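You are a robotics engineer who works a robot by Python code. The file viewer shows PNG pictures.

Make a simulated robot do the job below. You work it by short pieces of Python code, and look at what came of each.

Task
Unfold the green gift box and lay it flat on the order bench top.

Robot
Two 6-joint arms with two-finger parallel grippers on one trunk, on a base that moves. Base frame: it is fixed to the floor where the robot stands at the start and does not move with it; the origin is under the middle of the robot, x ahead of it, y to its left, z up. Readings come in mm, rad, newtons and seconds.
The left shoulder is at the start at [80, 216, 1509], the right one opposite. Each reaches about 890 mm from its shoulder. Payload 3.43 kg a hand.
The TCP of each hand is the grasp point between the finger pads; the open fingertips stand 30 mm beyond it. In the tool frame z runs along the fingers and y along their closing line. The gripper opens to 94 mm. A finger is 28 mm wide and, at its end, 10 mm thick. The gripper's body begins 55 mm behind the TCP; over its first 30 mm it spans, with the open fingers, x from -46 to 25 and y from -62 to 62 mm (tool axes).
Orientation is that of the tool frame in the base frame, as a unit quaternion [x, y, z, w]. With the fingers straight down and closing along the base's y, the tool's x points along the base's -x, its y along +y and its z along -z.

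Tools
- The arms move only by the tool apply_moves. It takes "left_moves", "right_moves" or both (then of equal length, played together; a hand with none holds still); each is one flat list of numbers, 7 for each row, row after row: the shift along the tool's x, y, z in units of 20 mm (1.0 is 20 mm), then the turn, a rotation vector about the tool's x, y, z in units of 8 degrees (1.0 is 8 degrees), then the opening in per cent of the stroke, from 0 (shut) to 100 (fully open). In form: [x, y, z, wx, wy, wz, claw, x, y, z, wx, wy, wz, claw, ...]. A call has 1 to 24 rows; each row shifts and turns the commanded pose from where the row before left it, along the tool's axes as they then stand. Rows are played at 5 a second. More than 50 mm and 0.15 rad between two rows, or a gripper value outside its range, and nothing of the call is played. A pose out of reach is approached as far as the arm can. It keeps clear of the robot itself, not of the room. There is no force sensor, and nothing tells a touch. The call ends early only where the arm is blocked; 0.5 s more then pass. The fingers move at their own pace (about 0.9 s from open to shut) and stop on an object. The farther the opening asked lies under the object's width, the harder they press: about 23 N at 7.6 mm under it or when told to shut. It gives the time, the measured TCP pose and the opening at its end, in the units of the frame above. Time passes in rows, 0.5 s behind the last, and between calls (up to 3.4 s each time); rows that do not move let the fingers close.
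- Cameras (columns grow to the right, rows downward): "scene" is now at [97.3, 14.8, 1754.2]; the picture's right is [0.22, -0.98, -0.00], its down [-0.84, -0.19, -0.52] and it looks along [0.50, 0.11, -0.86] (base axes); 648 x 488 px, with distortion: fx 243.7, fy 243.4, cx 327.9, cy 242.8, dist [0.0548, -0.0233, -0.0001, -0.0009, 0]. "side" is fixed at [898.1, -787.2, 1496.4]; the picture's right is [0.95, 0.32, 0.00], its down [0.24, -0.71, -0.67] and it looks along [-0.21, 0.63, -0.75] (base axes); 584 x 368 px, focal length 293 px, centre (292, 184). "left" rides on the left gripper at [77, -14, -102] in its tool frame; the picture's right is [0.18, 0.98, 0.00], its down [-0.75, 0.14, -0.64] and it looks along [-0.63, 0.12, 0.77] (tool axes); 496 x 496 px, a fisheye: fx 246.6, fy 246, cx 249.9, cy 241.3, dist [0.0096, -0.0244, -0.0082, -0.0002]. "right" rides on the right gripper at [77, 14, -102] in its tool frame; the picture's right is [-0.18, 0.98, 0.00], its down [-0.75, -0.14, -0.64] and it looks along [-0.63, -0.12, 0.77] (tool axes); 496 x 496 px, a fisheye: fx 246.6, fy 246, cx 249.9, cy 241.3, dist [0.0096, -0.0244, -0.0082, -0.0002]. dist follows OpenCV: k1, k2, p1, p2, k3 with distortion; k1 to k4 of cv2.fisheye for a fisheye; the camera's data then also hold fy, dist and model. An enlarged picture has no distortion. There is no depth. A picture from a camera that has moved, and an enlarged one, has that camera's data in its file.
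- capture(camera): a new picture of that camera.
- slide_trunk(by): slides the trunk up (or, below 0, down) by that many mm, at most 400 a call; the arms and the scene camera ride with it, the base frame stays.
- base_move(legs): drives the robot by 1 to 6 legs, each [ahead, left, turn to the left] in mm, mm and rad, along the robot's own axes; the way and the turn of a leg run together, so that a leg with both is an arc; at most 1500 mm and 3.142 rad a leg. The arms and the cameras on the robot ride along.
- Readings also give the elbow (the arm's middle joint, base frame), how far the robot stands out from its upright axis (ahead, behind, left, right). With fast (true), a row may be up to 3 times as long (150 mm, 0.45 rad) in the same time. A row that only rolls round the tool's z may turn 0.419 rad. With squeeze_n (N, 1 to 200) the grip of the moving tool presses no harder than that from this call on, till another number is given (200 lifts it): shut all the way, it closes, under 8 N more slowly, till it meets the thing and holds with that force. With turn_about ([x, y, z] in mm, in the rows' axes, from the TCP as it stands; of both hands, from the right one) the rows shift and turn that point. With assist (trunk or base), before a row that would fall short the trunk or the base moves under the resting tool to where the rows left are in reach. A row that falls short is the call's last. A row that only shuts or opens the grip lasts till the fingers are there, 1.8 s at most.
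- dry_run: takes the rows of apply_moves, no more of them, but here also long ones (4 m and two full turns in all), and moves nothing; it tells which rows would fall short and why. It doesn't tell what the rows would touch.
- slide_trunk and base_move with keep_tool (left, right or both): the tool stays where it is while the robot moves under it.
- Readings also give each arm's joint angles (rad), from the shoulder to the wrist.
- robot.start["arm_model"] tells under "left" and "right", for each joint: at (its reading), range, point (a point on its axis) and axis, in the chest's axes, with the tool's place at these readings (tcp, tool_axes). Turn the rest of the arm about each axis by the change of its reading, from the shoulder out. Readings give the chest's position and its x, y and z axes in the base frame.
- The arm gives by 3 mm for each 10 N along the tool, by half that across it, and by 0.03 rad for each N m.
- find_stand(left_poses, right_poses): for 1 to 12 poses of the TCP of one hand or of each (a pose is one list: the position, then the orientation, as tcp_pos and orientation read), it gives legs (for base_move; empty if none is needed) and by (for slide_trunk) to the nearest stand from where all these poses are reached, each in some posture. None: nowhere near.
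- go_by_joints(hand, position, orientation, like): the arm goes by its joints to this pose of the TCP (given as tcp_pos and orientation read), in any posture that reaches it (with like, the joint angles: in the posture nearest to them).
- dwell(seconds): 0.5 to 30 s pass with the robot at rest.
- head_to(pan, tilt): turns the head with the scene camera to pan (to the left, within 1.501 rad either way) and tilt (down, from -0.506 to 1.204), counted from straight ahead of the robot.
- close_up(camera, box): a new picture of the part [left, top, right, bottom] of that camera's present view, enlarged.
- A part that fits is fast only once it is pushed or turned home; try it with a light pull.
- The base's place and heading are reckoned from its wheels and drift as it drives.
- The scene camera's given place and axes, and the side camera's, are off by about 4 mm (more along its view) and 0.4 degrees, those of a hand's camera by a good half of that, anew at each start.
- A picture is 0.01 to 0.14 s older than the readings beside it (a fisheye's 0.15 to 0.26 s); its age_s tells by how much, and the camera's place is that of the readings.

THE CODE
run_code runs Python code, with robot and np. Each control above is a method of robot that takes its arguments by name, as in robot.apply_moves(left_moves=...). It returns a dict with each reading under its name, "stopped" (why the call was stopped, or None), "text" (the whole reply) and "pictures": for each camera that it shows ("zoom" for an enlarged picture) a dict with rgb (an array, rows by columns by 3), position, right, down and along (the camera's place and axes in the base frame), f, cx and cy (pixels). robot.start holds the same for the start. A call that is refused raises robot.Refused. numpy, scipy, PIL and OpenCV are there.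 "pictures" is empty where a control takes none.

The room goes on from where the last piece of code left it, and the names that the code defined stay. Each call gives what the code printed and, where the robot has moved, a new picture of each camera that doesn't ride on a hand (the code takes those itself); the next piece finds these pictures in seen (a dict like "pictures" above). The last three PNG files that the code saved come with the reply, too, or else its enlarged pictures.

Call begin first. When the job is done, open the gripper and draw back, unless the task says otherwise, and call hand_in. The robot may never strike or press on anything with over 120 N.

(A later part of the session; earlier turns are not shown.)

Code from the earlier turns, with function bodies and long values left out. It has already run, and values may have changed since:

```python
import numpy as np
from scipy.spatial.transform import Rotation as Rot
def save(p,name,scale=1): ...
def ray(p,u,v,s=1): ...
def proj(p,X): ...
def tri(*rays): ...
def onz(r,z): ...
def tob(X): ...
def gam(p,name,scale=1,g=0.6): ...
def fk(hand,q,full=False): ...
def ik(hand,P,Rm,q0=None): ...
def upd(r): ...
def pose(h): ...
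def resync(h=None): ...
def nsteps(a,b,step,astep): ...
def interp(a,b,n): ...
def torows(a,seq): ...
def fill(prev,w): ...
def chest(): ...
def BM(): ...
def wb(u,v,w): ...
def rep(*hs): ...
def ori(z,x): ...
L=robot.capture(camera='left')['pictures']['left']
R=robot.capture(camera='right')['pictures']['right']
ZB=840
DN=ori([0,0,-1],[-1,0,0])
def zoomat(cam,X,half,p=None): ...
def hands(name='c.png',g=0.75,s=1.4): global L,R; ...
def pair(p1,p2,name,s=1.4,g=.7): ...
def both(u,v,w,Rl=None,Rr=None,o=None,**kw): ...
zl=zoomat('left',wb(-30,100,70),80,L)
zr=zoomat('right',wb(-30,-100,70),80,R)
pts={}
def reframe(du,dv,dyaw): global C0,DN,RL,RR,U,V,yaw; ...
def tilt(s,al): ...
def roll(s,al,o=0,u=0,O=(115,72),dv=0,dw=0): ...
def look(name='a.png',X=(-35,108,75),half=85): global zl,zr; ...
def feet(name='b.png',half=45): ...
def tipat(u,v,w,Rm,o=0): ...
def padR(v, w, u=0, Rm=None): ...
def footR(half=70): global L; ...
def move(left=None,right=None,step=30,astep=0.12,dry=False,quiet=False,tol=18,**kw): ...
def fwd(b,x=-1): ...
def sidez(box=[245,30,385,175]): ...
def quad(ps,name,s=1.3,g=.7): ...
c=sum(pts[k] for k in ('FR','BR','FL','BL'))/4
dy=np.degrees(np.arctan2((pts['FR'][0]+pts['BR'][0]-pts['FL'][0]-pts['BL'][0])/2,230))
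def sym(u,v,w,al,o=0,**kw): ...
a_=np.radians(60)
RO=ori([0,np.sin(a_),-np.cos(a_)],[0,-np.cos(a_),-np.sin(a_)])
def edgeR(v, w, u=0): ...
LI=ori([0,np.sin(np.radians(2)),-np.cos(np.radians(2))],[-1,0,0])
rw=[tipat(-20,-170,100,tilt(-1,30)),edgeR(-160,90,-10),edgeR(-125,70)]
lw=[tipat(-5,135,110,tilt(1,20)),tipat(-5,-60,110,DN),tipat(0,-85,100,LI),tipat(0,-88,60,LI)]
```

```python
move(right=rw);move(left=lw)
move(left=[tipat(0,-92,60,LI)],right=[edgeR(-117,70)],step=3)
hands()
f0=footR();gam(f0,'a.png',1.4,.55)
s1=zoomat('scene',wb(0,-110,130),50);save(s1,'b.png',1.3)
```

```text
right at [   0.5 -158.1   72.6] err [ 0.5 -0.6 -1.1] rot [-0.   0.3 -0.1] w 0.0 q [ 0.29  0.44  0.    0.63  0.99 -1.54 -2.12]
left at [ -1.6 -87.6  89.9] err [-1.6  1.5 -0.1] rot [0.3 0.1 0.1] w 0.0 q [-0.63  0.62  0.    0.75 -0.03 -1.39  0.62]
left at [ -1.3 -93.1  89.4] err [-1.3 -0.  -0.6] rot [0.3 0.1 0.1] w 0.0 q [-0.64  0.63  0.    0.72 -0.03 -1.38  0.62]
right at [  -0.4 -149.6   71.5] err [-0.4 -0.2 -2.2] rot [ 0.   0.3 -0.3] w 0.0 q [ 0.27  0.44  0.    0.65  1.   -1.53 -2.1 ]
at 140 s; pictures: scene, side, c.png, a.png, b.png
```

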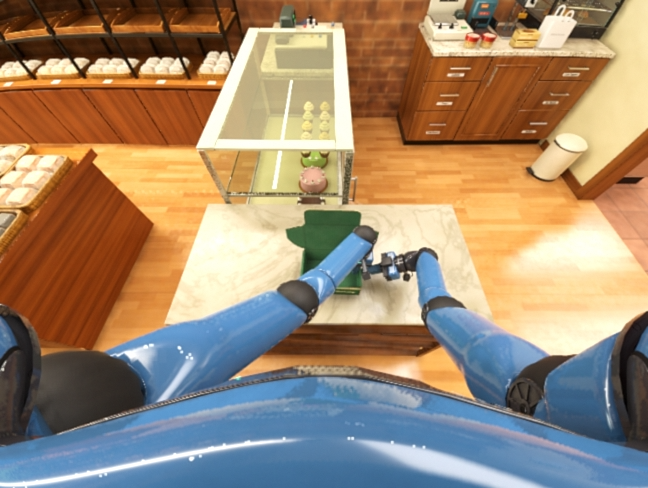

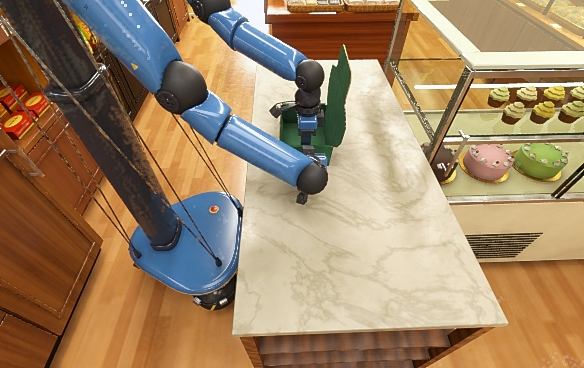

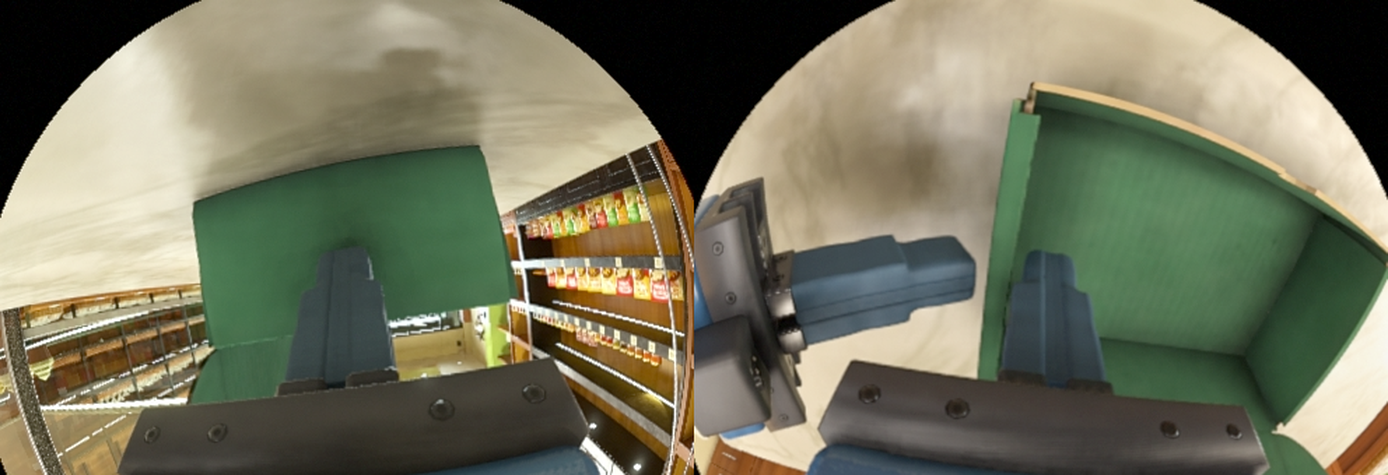

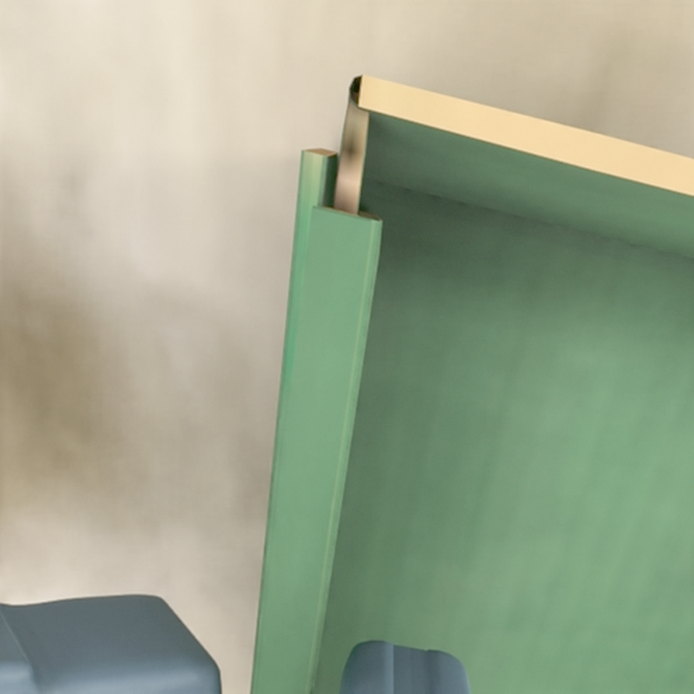

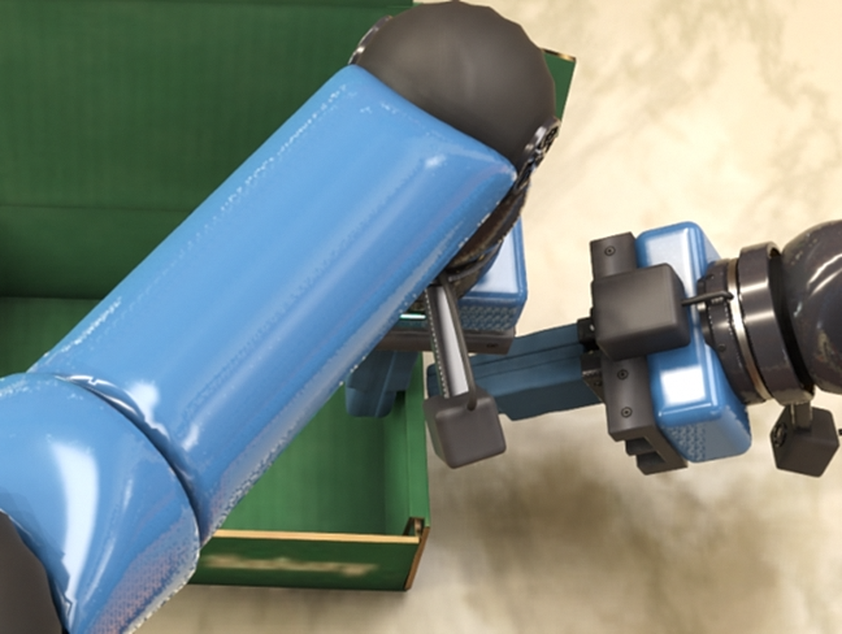

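```python
def topR():
    global L
    L=robot.capture(camera='left')['pictures']['left']
    return zoomat('left',wb(-45,-105,70),65,L)
fs=[]
move(left=[tipat(0,-96,60,LI)],right=[edgeR(-111,71)],step=1.5)
move(left=[tipat(0,-99,60,LI)],right=[edgeR(-108,70)],step=1.5)
move(left=[tipat(0,-103,60,LI)],right=[edgeR(-104,68)],step=1.5);fs.append(topR())
for wl,wr in ((63,65),(66,63),(69,62)):
    move(left=[tipat(0,-103,wl,LI)],right=[edgeR(-103,wr)],step=1.5);fs.append(topR())
quad(fs,'a.png',1.3,.6);hands()
```

```text
left at [  0.  -93.8  89. ] err [ 0.   3.2 -1. ] rot [0.3 0.1 0.2] w 0.0 q [-0.64  0.64  0.    0.7  -0.03 -1.37  0.63]
right at [  -1.3 -145.3   74.3] err [-1.3 -1.8 -0.4] rot [-0.2  0.2 -0.3] w 0.0 q [ 0.26  0.42  0.    0.69  1.   -1.53 -2.08]
left at [ -0.7 -95.2  89.2] err [-0.7  4.9 -0.8] rot [0.7 0.1 0.2] w 0.0 q [-0.64  0.65  0.    0.69 -0.04 -1.37  0.63]
right at [  -1.5 -145.2   74.3] err [-1.5 -4.8  0.6] rot [-0.2  0.2 -0.3] w 0.0 q [ 0.26  0.42  0.    0.68  1.   -1.53 -2.09]
left at [ -0.4 -96.   88.8] err [-0.4  8.  -1.2] rot [1.  0.1 0.2] w 0.0 q [-0.65  0.67  0.    0.66 -0.04 -1.36  0.64]
right at [  -1.5 -145.1   74.3] err [-1.5 -8.7  2.6] rot [-0.3  0.1 -0.3] w 0.0 q [ 0.26  0.42  0.    0.68  1.   -1.52 -2.09]
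left at [ -0.3 -95.8  88.8] err [-0.3  8.2 -4.2] rot [1.1 0.2 0.4] w 0.0 q [-0.65  0.66  0.    0.66 -0.04 -1.36  0.64]
right at [  -0.2 -145.9   73.5] err [ -0.2 -10.4   4.8] rot [ 0.3 -0.  -0.2] w 0.0 q [ 0.26  0.44  0.    0.65  1.   -1.52 -2.1 ]
left at [  0.  -93.2  90.3] err [ 0.  10.8 -5.7] rot [1.5 0.2 0.5] w 0.0 q [-0.65  0.66  0.    0.68 -0.05 -1.38  0.64]
right at [   0.7 -144.5   69.8] err [ 0.7 -9.1  3.1] rot [ 0.4  0.2 -0.1] w 0.0 q [ 0.26  0.44  0.    0.62  1.01 -1.51 -2.12]
left at [ -1.2 -94.4  91.2] err [-1.2  9.7 -7.8] rot [1.8 0.4 0.5] w 0.0 q [-0.65  0.65  0.    0.69 -0.05 -1.39  0.65]
right at [-1.000e-01 -1.432e+02  6.800e+01] err [-0.1 -7.7  2.3] rot [ 0.2  0.  -0.3] w 0.0 q [ 0.26  0.45  0.    0.62  1.01 -1.51 -2.12]
at 146 s; pictures: scene, side, a.png, c.png
```

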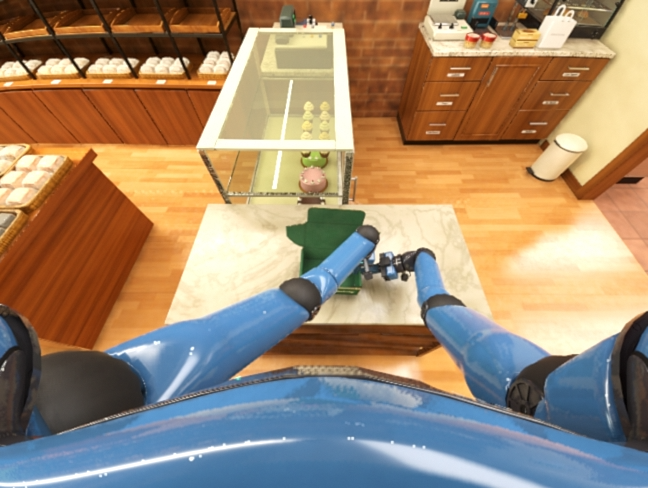

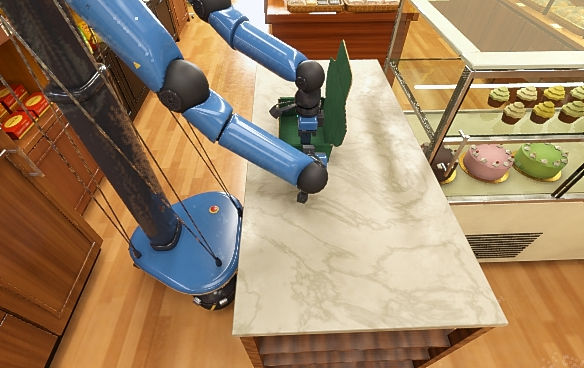

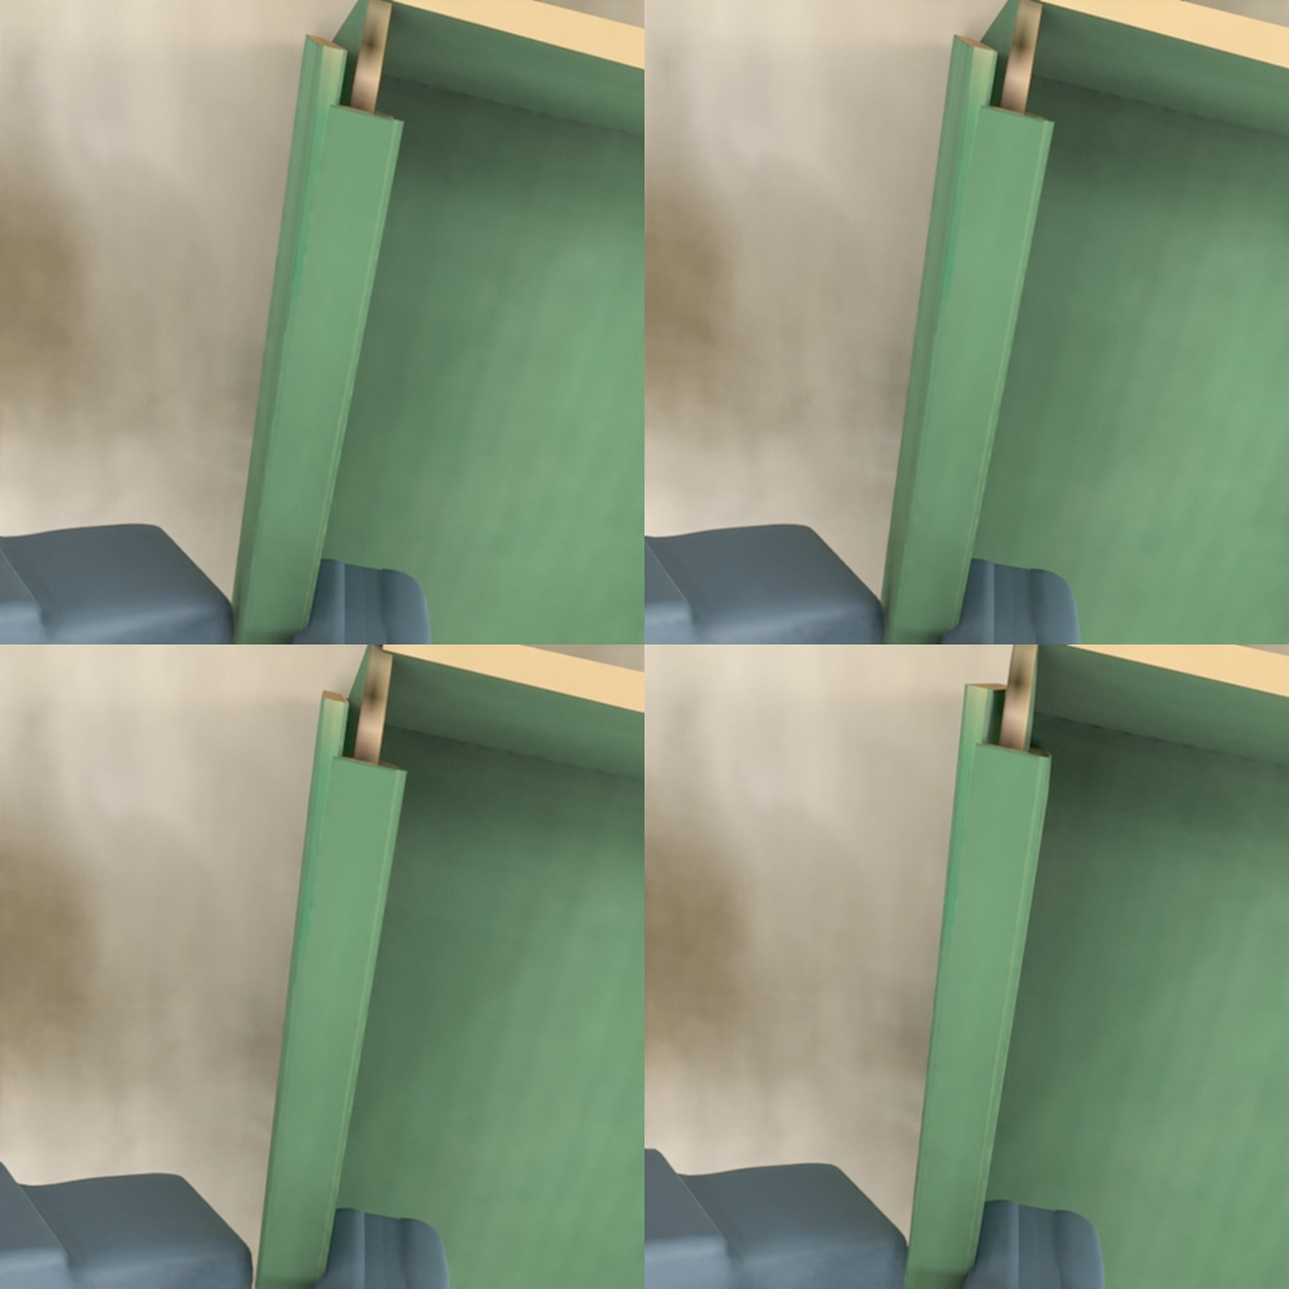

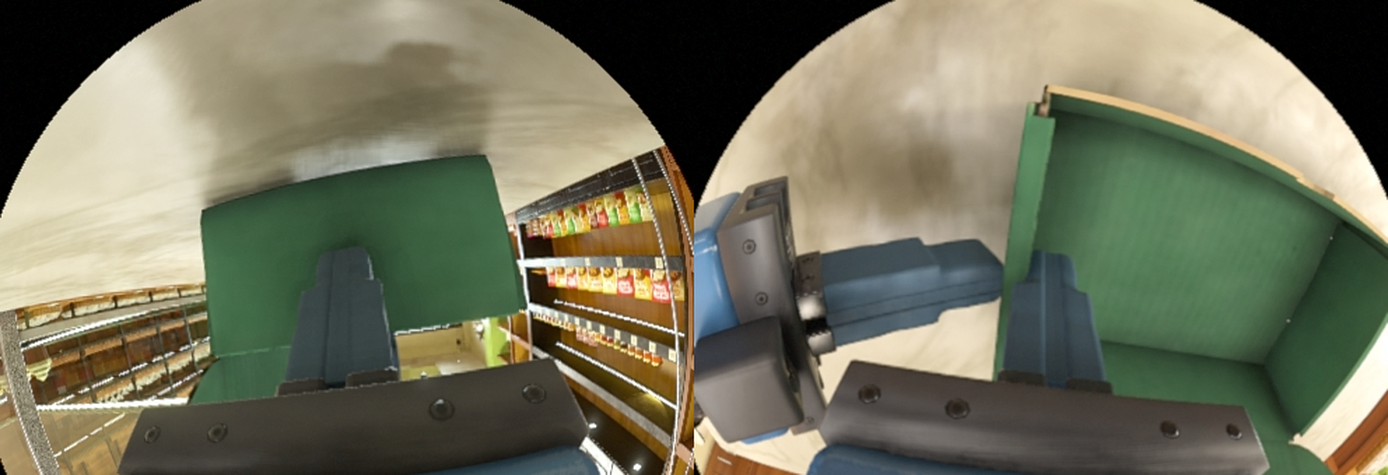

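```python
fs=[]
for wl,wr in ((71,60),(73,58),(75,57)):
    move(left=[tipat(0,-104,wl,LI)],right=[edgeR(-102,wr)],step=1.5);fs.append(topR())
hands()
fs.append(zoomat('right',wb(0,-112,5),70,R))
quad(fs,'a.png',1.3,.6)
```

```text
left at [ -1.5 -96.   94. ] err [-1.5  9.1 -7. ] rot [2.  0.5 0.4] w 0.0 q [-0.65  0.65  0.    0.7  -0.05 -1.4   0.65]
right at [   0.5 -142.2   66.8] err [ 0.5 -7.7  3.1] rot [ 0.2  0.1 -0.4] w 0.0 q [ 0.26  0.45  0.    0.6   1.01 -1.5  -2.13]
left at [  0.6 -99.5 103.4] err [0.6 5.5 0.4] rot [1.1 0.3 0.2] w 0.0 q [-0.65  0.65  0.    0.73 -0.04 -1.42  0.65]
right at [   0.3 -139.7   59.9] err [ 0.3 -5.2 -1.8] rot [-0.   0.2 -0.4] w 0.0 q [ 0.25  0.46  0.    0.56  1.01 -1.48 -2.15]
left at [   1.  -104.3  103.8] err [ 1.   0.7 -1.2] rot [0.2 0.1 0.1] w 0.0 q [-0.66  0.65  0.    0.74 -0.03 -1.42  0.64]
right at [  -1.1 -134.7   60.2] err [-1.1 -0.2 -0.5] rot [-0.2  0.2 -0.3] w 0.0 q [ 0.24  0.46  0.    0.56  1.01 -1.47 -2.14]
at 148 s; pictures: scene, side, c.png, a.png
```

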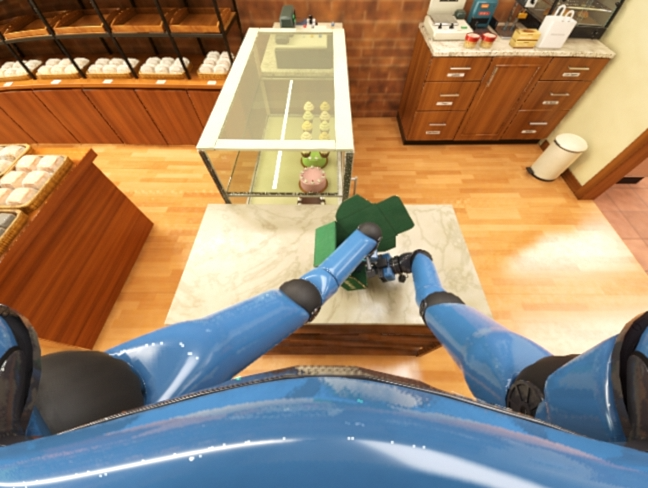

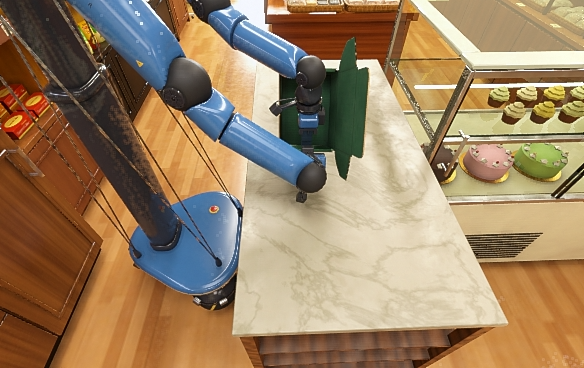

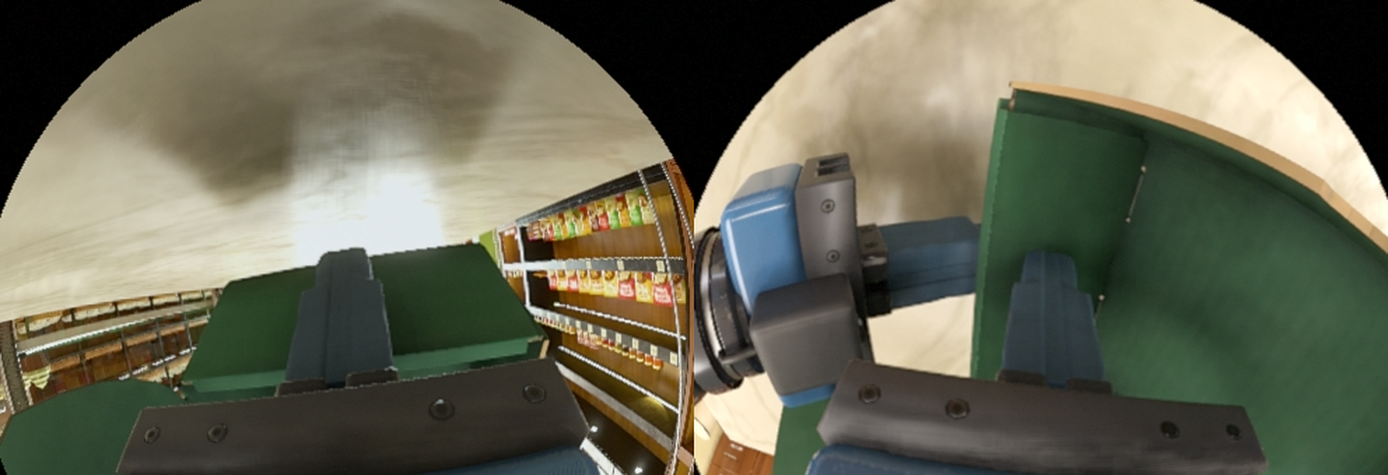

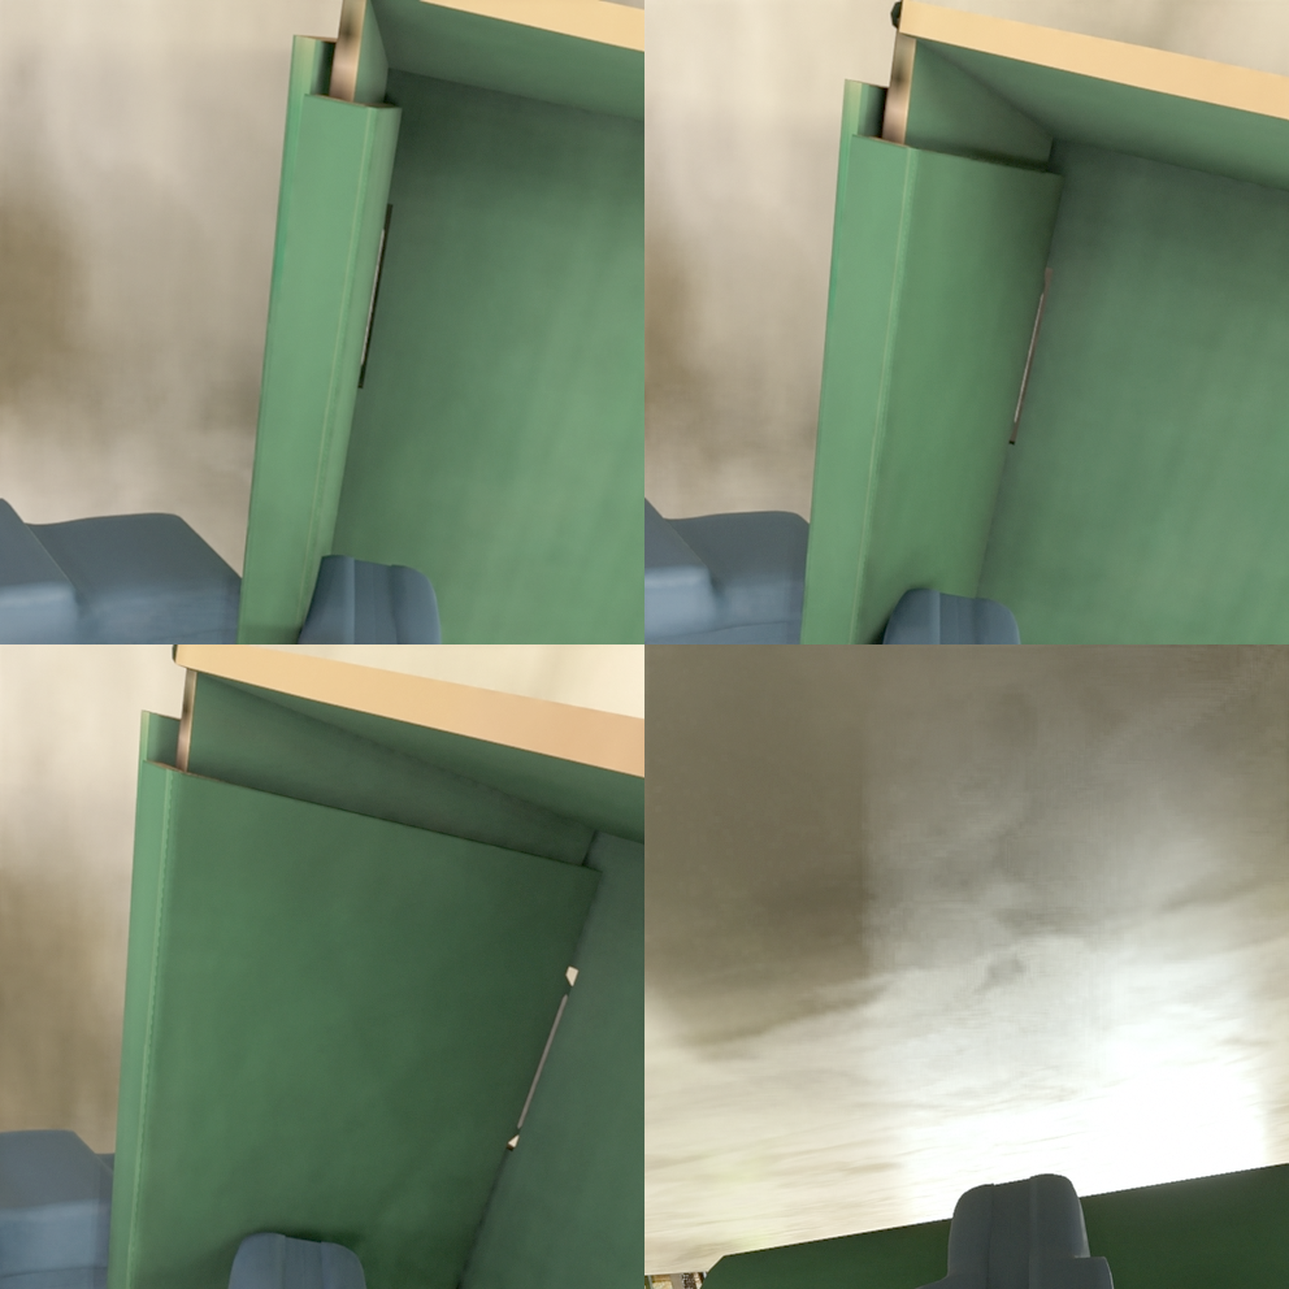

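```python
gs=[]
for (vl,wl),(vr,wr) in (((-103.5,73),(-102.5,58)),((-102,71),(-104,60)),((-100,68),(-106,62)),((-98,65),(-108,64))):
    move(left=[tipat(0,vl,wl,LI)],right=[edgeR(vr,wr)],step=0.8)
    gs.append(zoomat('scene',wb(0,-30,90),75))
quad(gs,'a.png',1.0,.8);hands()
```

```text
left at [   0.4 -104.4  102.2] err [ 0.4  0.1 -0.8] rot [ 0.1 -0.  -0. ] w 0.0 q [-0.66  0.65  0.    0.74 -0.03 -1.41  0.64]
right at [  -1.2 -135.1   59.7] err [-1.2 -0.1 -2. ] rot [-0.2  0.3 -0.4] w 0.0 q [ 0.24  0.46  0.    0.56  1.01 -1.47 -2.15]
left at [   1.7 -101.9  103.4] err [1.7 1.1 2.4] rot [ 0.1 -0.  -0. ] w 0.0 q [-0.65  0.65  0.    0.74 -0.03 -1.41  0.64]
right at [  -1.5 -136.8   59.5] err [-1.5 -0.3 -4.2] rot [-0.5  0.3 -0.3] w 0.0 q [ 0.24  0.46  0.    0.58  1.01 -1.48 -2.13]
left at [   0.9 -102.4   99. ] err [ 0.9 -1.3  1. ] rot [-0.   0.1 -0. ] w 0.0 q [-0.65  0.65  0.    0.74 -0.03 -1.41  0.63]
right at [  -0.9 -139.4   62.2] err [-0.9 -0.9 -3.5] rot [-0.6  0.4 -0.2] w 0.0 q [ 0.25  0.45  0.    0.59  1.   -1.48 -2.13]
left at [  1.8 -95.7  97.1] err [1.8 3.3 2.1] rot [ 0.2  0.2 -0. ] w 0.0 q [-0.64  0.64  0.    0.73 -0.03 -1.4   0.63]
right at [   0.3 -142.9   66.3] err [ 0.3 -2.4 -1.4] rot [-0.8  0.2 -0.4] w 0.0 q [ 0.26  0.44  0.    0.62  1.   -1.49 -2.12]
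at 153 s; pictures: scene, side, a.png, c.png
```

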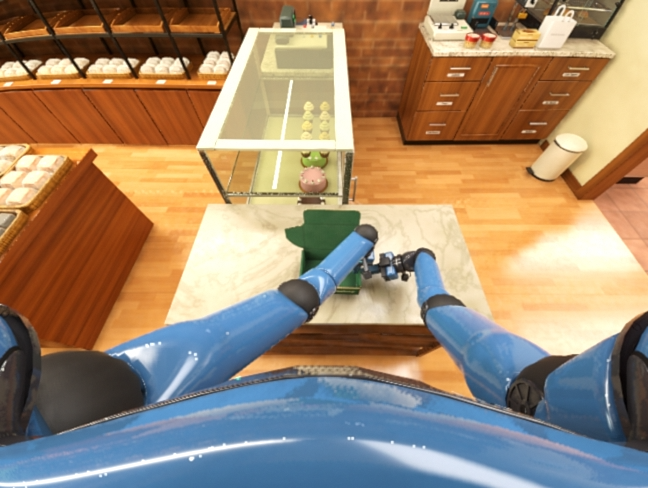

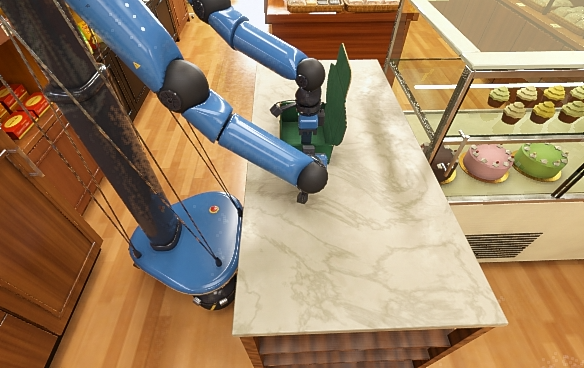

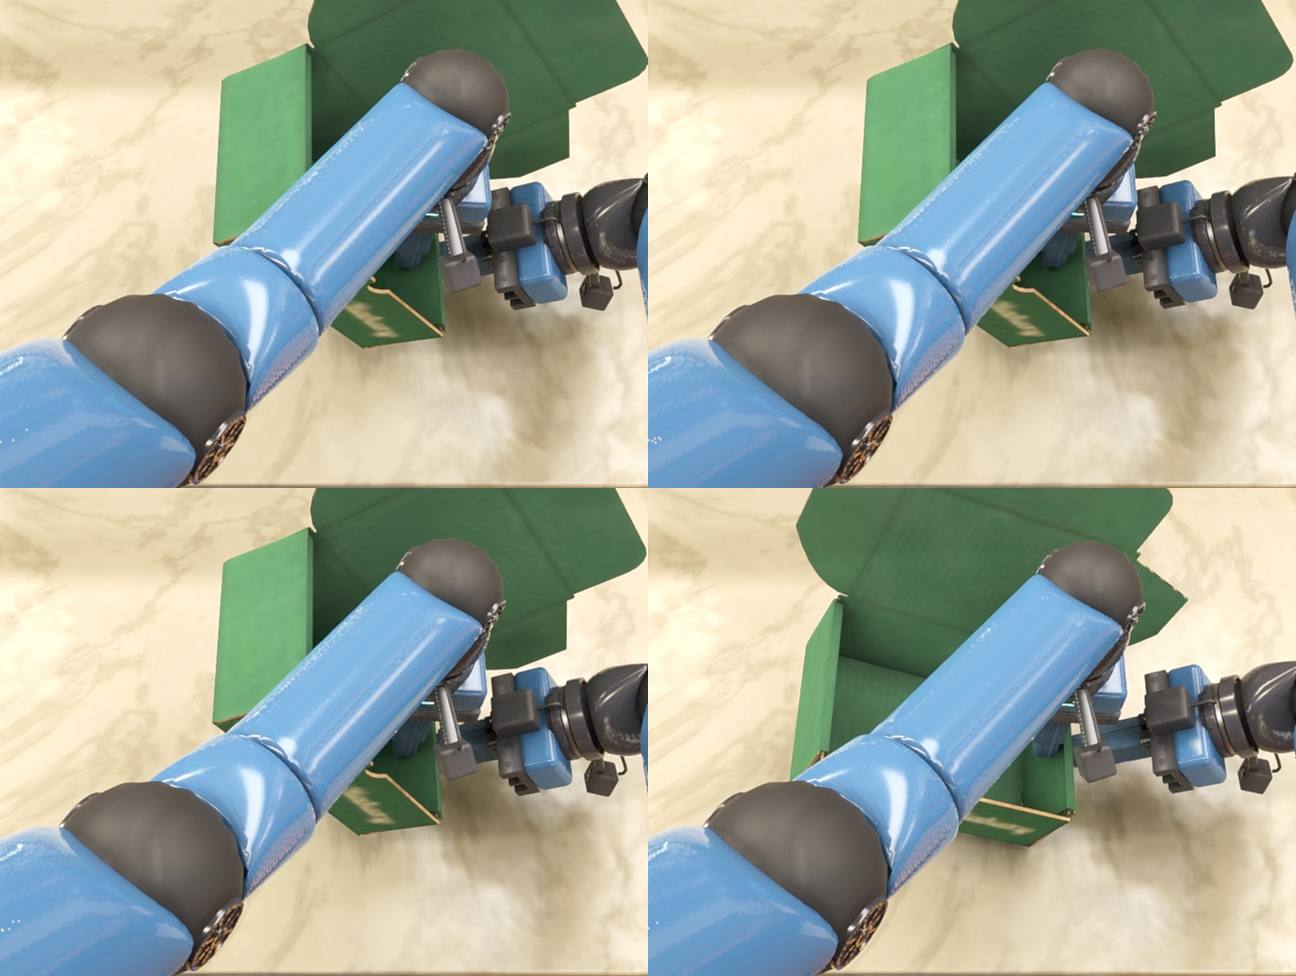

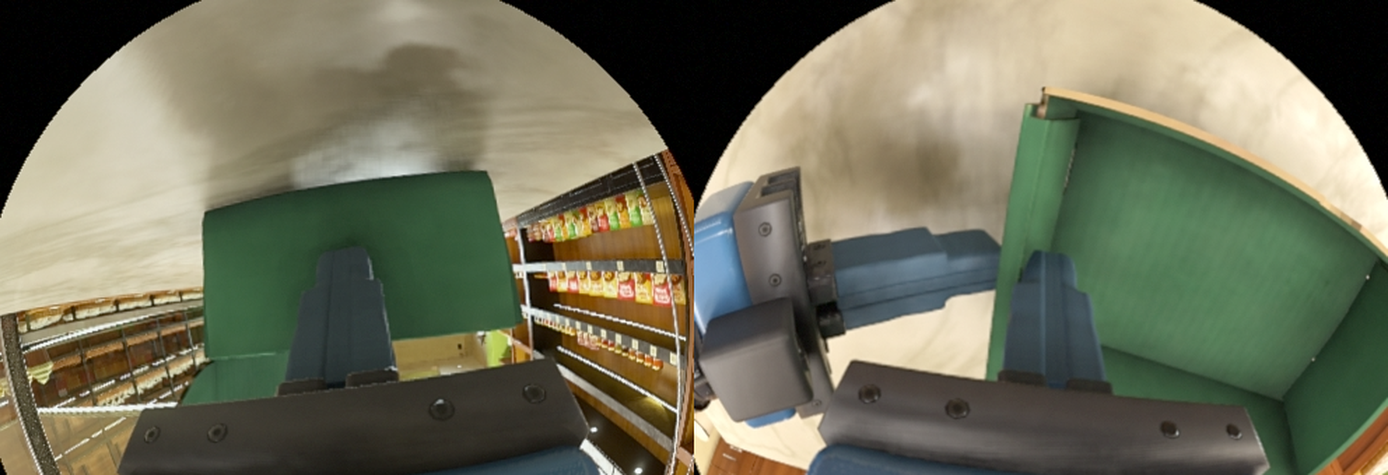

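```python
for (vl,wl),(vr,wr) in (((-96,61),(-110,64)),((-93,58),(-114,64)),((-86,58),(-124,66))):
    move(left=[tipat(0,vl,wl,LI)],right=[edgeR(vr,wr)],step=0.8)
move(right=[edgeR(-170,90,-10),tipat(-20,-190,110,tilt(-1,30)),(wb(-20,-200,135),DN,0)])
move(left=[tipat(0,-80,105,LI),(wb(-15,0,135),DN,0),(wb(-15,115,135),DN,50)])
move(right=[(wb(-15,-115,135),DN,50)])
look(X=(-10,100,70),half=95)
```

```text
left at [ -0.  -93.9  91.8] err [-0.   3.1  0.8] rot [0.2 0.1 0.1] w 0.0 q [-0.64  0.64  0.    0.72 -0.03 -1.38  0.63]
right at [  -0.4 -145.2   67.5] err [-0.4 -2.7 -0.2] rot [-0.2  0.1 -0.2] w 0.0 q [ 0.26  0.45  0.    0.6   1.   -1.5  -2.13]
left at [ -0.9 -93.4  87. ] err [-0.9  0.6 -1. ] rot [0.  0.2 0.1] w 0.0 q [-0.64  0.64  0.    0.7  -0.03 -1.36  0.62]
right at [   0.6 -147.3   66.9] err [ 0.6 -0.9 -0.8] rot [ 0.1  0.2 -0.3] w 0.0 q [ 0.27  0.46  0.    0.6   1.   -1.5  -2.13]
left at [ -0.2 -86.5  86.9] err [-0.2  0.6 -1.1] rot [0.  0.2 0.1] w 0.0 q [-0.63  0.62  0.    0.74 -0.03 -1.38  0.61]
right at [  -0.9 -155.8   67.5] err [-0.9  0.7 -2.2] rot [-0.   0.3 -0.1] w 0.0 q [ 0.29  0.46  0.    0.59  0.99 -1.52 -2.14]
right at [ -20.5 -199.6  132.9] err [-0.5  0.4 -2.1] rot [-0.2  0.3 -0.3] w 0.0 q [-0.01  0.17  0.    1.58 -0.   -1.76  0.04]
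left at [-15.2 115.9 133.5] err [-0.2  0.9 -1.5] rot [-0.2  0.3 -0. ] w 46.6 q [-0.25  0.24  0.    1.48  0.   -1.73  0.23]
right at [ -15.  -116.7  133.3] err [-0.  -1.7 -1.7] rot [ 0.1  0.5 -0.1] w 46.9 q [-0.21  0.22  0.    1.52  0.   -1.74  0.23]
at 167 s; pictures: scene, side, c.png, a.png
```

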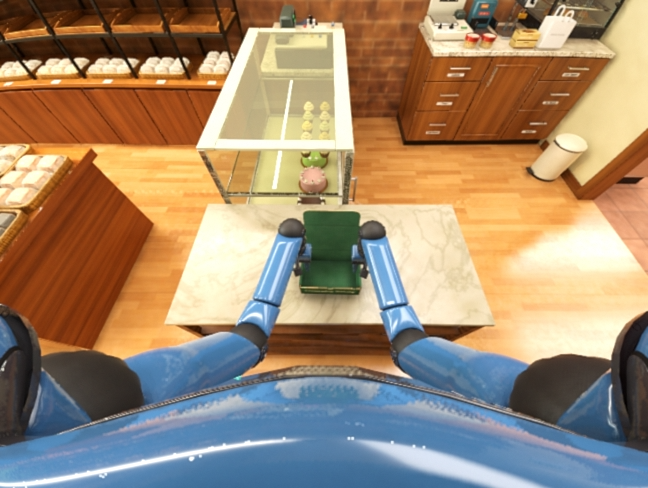

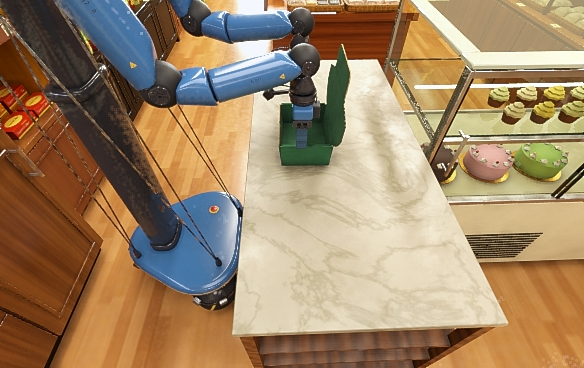

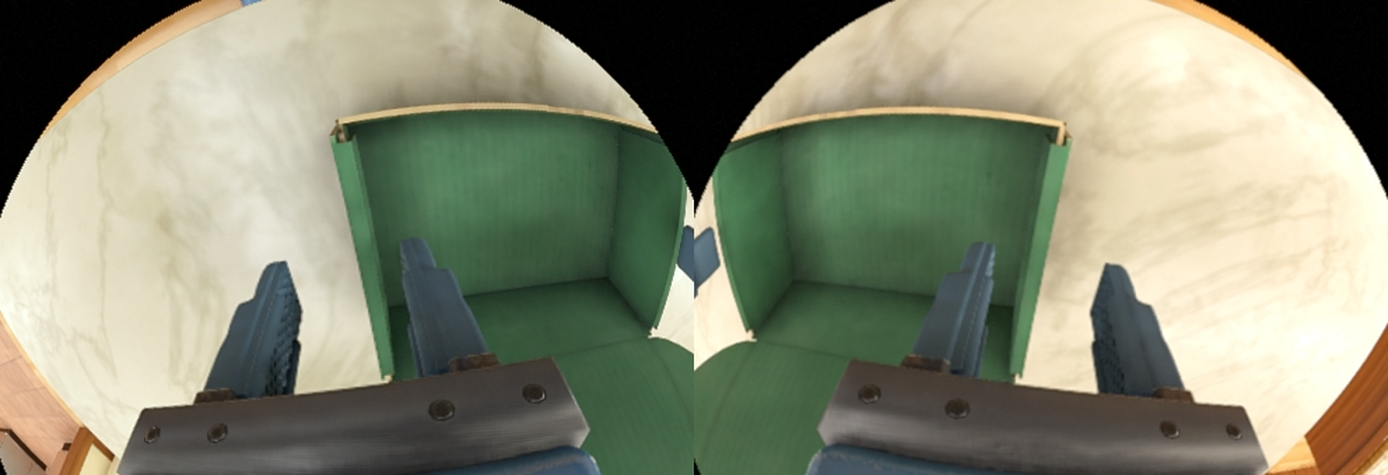

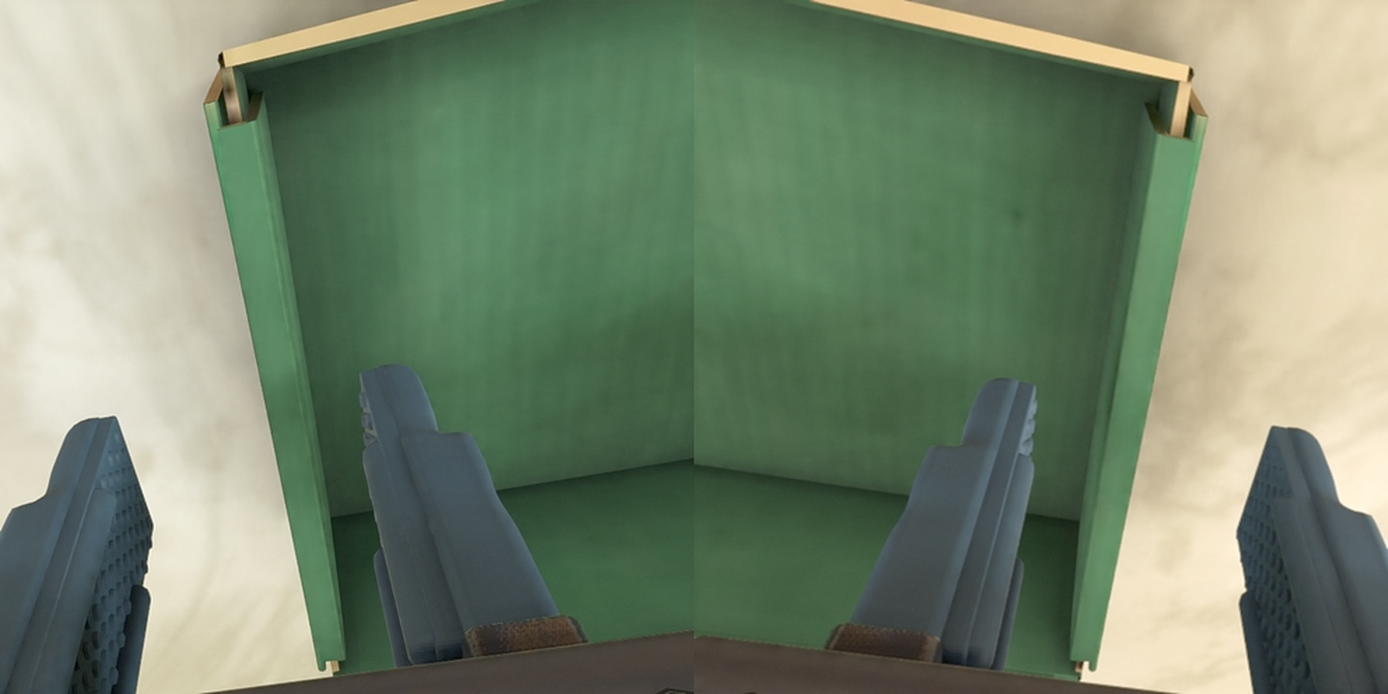

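```python
def fit(FR,BR,FL,BL,sR,sL,s=1.4,off=694,app=True):
    P={}
    for n,z_,p_ in [('FR',zr,FR),('BR',zr,BR),('sR',zr,sR),('FL',zl,FL),('BL',zl,BL),('sL',zl,sL)]:
        if z_ is zl: p_=(p_[0]-off,p_[1])
        P[n]=tob(onz(ray(z_,*p_,s),ZB+79));print(n,P[n])
    c=(P['FR']+P['FL'])/2
    d1=np.degrees(np.arctan2(P['FR'][0]-P['FL'][0],230))
    d2=np.degrees(np.arctan2((P['BR'][1]+P['BL'][1])/2-c[1],(P['BR'][0]+P['BL'][0])/2-c[0]))
    dy=(d1+d2)/2;print('front mid',c,'yaw',d1,d2)
    if app: reframe(c[0]+74.5*np.cos(np.radians(dy)),c[1]+74.5*np.sin(np.radians(dy)),dy)
fit((203,104),(319,671),(1208,118),(1096,671),(256,122),(1157,133))
def wedgeR(psi=-2.5,lean=4,al=0):
    # x toward +v, y toward +u; psi: yaw, lean: hand toward -u, al: hand outward
    Rb=np.stack([[0,1,0],[1,0,0],[0,0,-1]],1).astype(float)
    Rb=Rot.from_euler('x',al,degrees=True).as_matrix()@Rot.from_euler('y',-lean,degrees=True).as_matrix()@Rot.from_euler('z',-psi,degrees=True).as_matrix()@Rb
    return BM()@Rb
def cornerR(u,v,w,Rm,o=100):
    # outer tip corner of the -y finger's pad
    return (wb(u,v,w)-Rm@np.array([-14,-47*o/100,30.]),Rm,o)
Rw=wedgeR();print((BM().T@Rw).round(3))
c=cornerR(-71.5,-107,88,Rw);print(tob(c[0]),tob(c[0]+Rw@np.array([-14,47,30.])))
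move(right=[cornerR(-71.5,-107,110,Rw),c])
R=robot.capture(camera='right')['pictures']['right']
zr=zoomat('right',wb(-70,-105,80),50,R)
gam(R,'c.png',1.6);gam(zr,'a.png',2,.6)
P,Rm=pose('right')
for x in (-14,14): print(x,(proj(zr,P+Rm@np.array([x,-47,30.]))[0]*2).round())
print('strip corner',(proj(zr,wb(-70,-103.7,79))[0]*2).round())
```

```text
FR [ -77.3 -113.2   79. ]
BR [  76.2 -111.9   79. ]
sR [ -72.7 -104.2   79. ]
FL [-76.  118.1  79. ]
BL [ 73.8 118.9  79. ]
sL [-72.1 109.3  79. ]
front mid [-76.65   2.45  79.  ] yaw -0.3238422617169179 0.39670034394945836
[[-0.044  0.997  0.07 ]
 [ 0.999  0.044  0.   ]
 [-0.003  0.07  -0.998]]
[-27.4 -91.  121.2] [  22.2 -102.9   94.6]
right at [-27.9 -90.8 119.4] err [-0.6  0.1 -1.8] rot [-0.2  0.4 -0.3] w 93.7 q [-0.29  0.16  0.    1.55 -0.02 -1.65  1.84]
-14 [504. 588.]
14 [358. 262.]
strip corner [536. 493.]
at 170 s; pictures: scene, side, c.png, a.png
```

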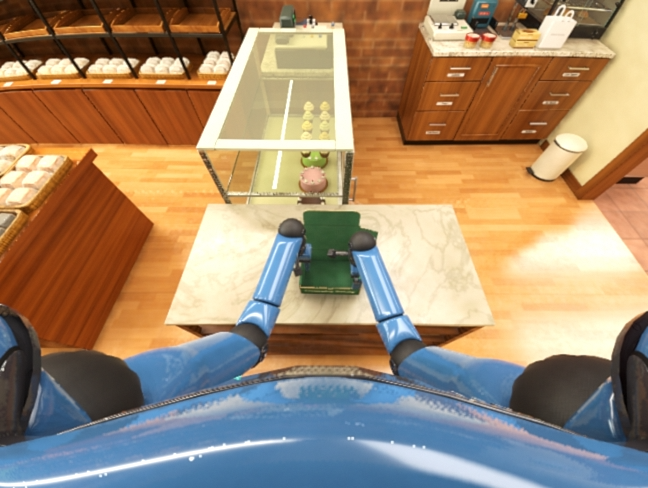

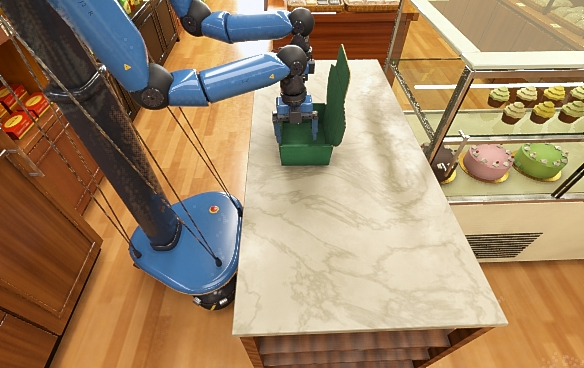

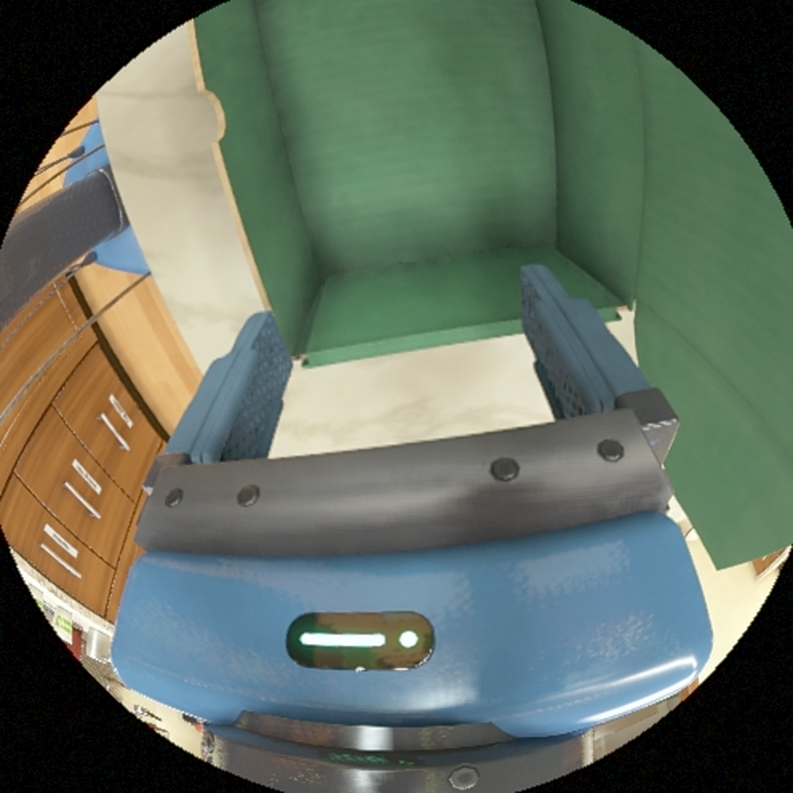

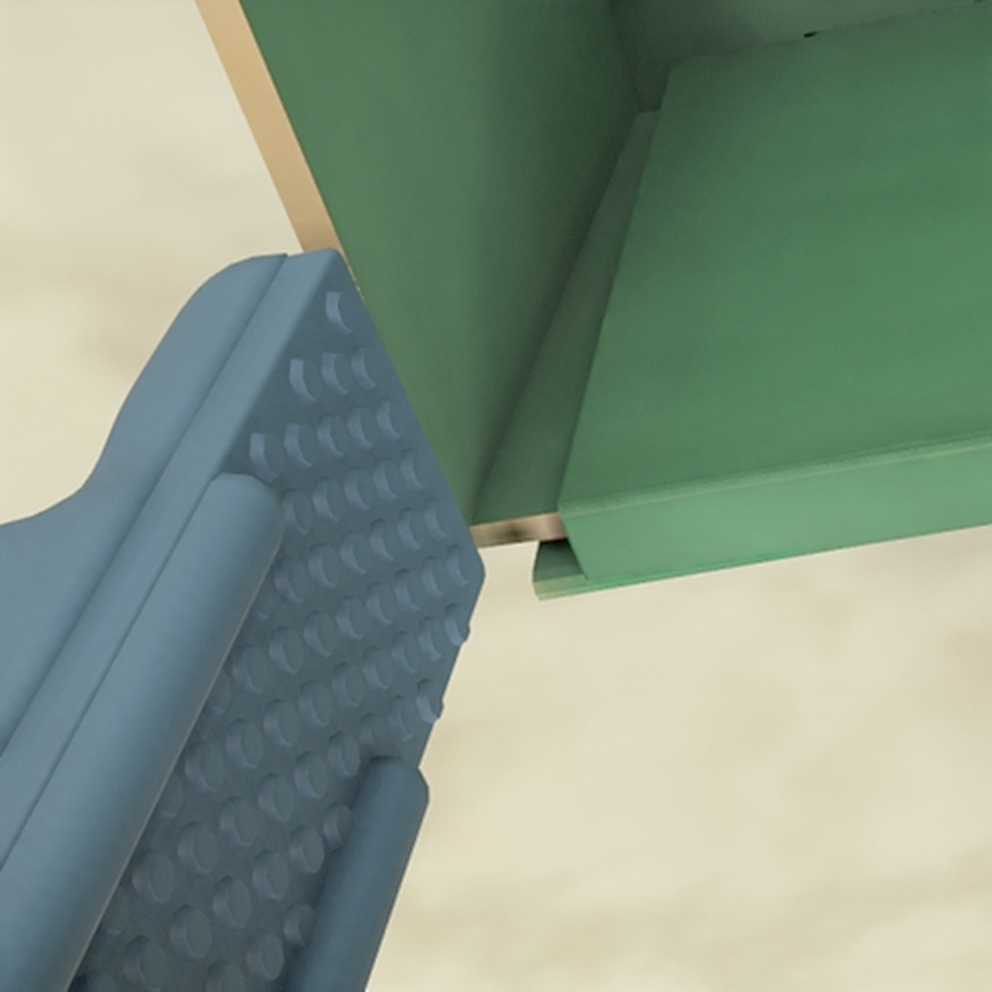

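```python
for n,p_,h in [('strip corner',(560,505),79),('strip inner edge',(990,440),79),('ear top in',(520,517),74),('ear top in76',(520,517),76),('fw in',(343,255),78),('fw in2',(240,0),78),('fw out',(300,250),78),('outer corner',(537,598),79),('foot',(672,62),3.5)]:
    print(n,tob(onz(ray(zr,*p_,2),ZB+h)))
print('ear top by v=-107.8:',[ (h,tob(onz(ray(zr,520,517,2),ZB+h))) for h in (72,73,75)])
move(left=[(wb(-30,109.5,120),DN,35),(wb(-30,109.5,84),DN,35)])
L=robot.capture(camera='left')['pictures']['left'];gam(L,'c.png',1.6)
```

```text
strip corner [ -68.5 -105.2   79. ]
strip inner edge [ -34.8 -105.4   79. ]
ear top in [ -73.6 -108.8   74. ]
ear top in76 [ -73.  -107.6   76. ]
fw in [-77.5 -82.1  78. ]
fw in2 [-77.4 -63.1  78. ]
fw out [-80.3 -81.1  78. ]
outer corner [ -73.  -113.5   79. ]
foot [ -65.5 -102.4    3.5]
ear top by v=-107.8: [(72, array([ -74.3, -110.2,   72. ])), (73, array([ -74. , -109.5,   73. ])), (75, array([ -73.3, -108.2,   75. ]))]
left at [-30.  111.2  82.1] err [-0.   1.7 -1.9] rot [-0.1  0.4 -0. ] w 32.8 q [-0.26  0.2   0.    1.39  0.   -1.59  0.24]
at 171 s; pictures: scene, side, c.png
```

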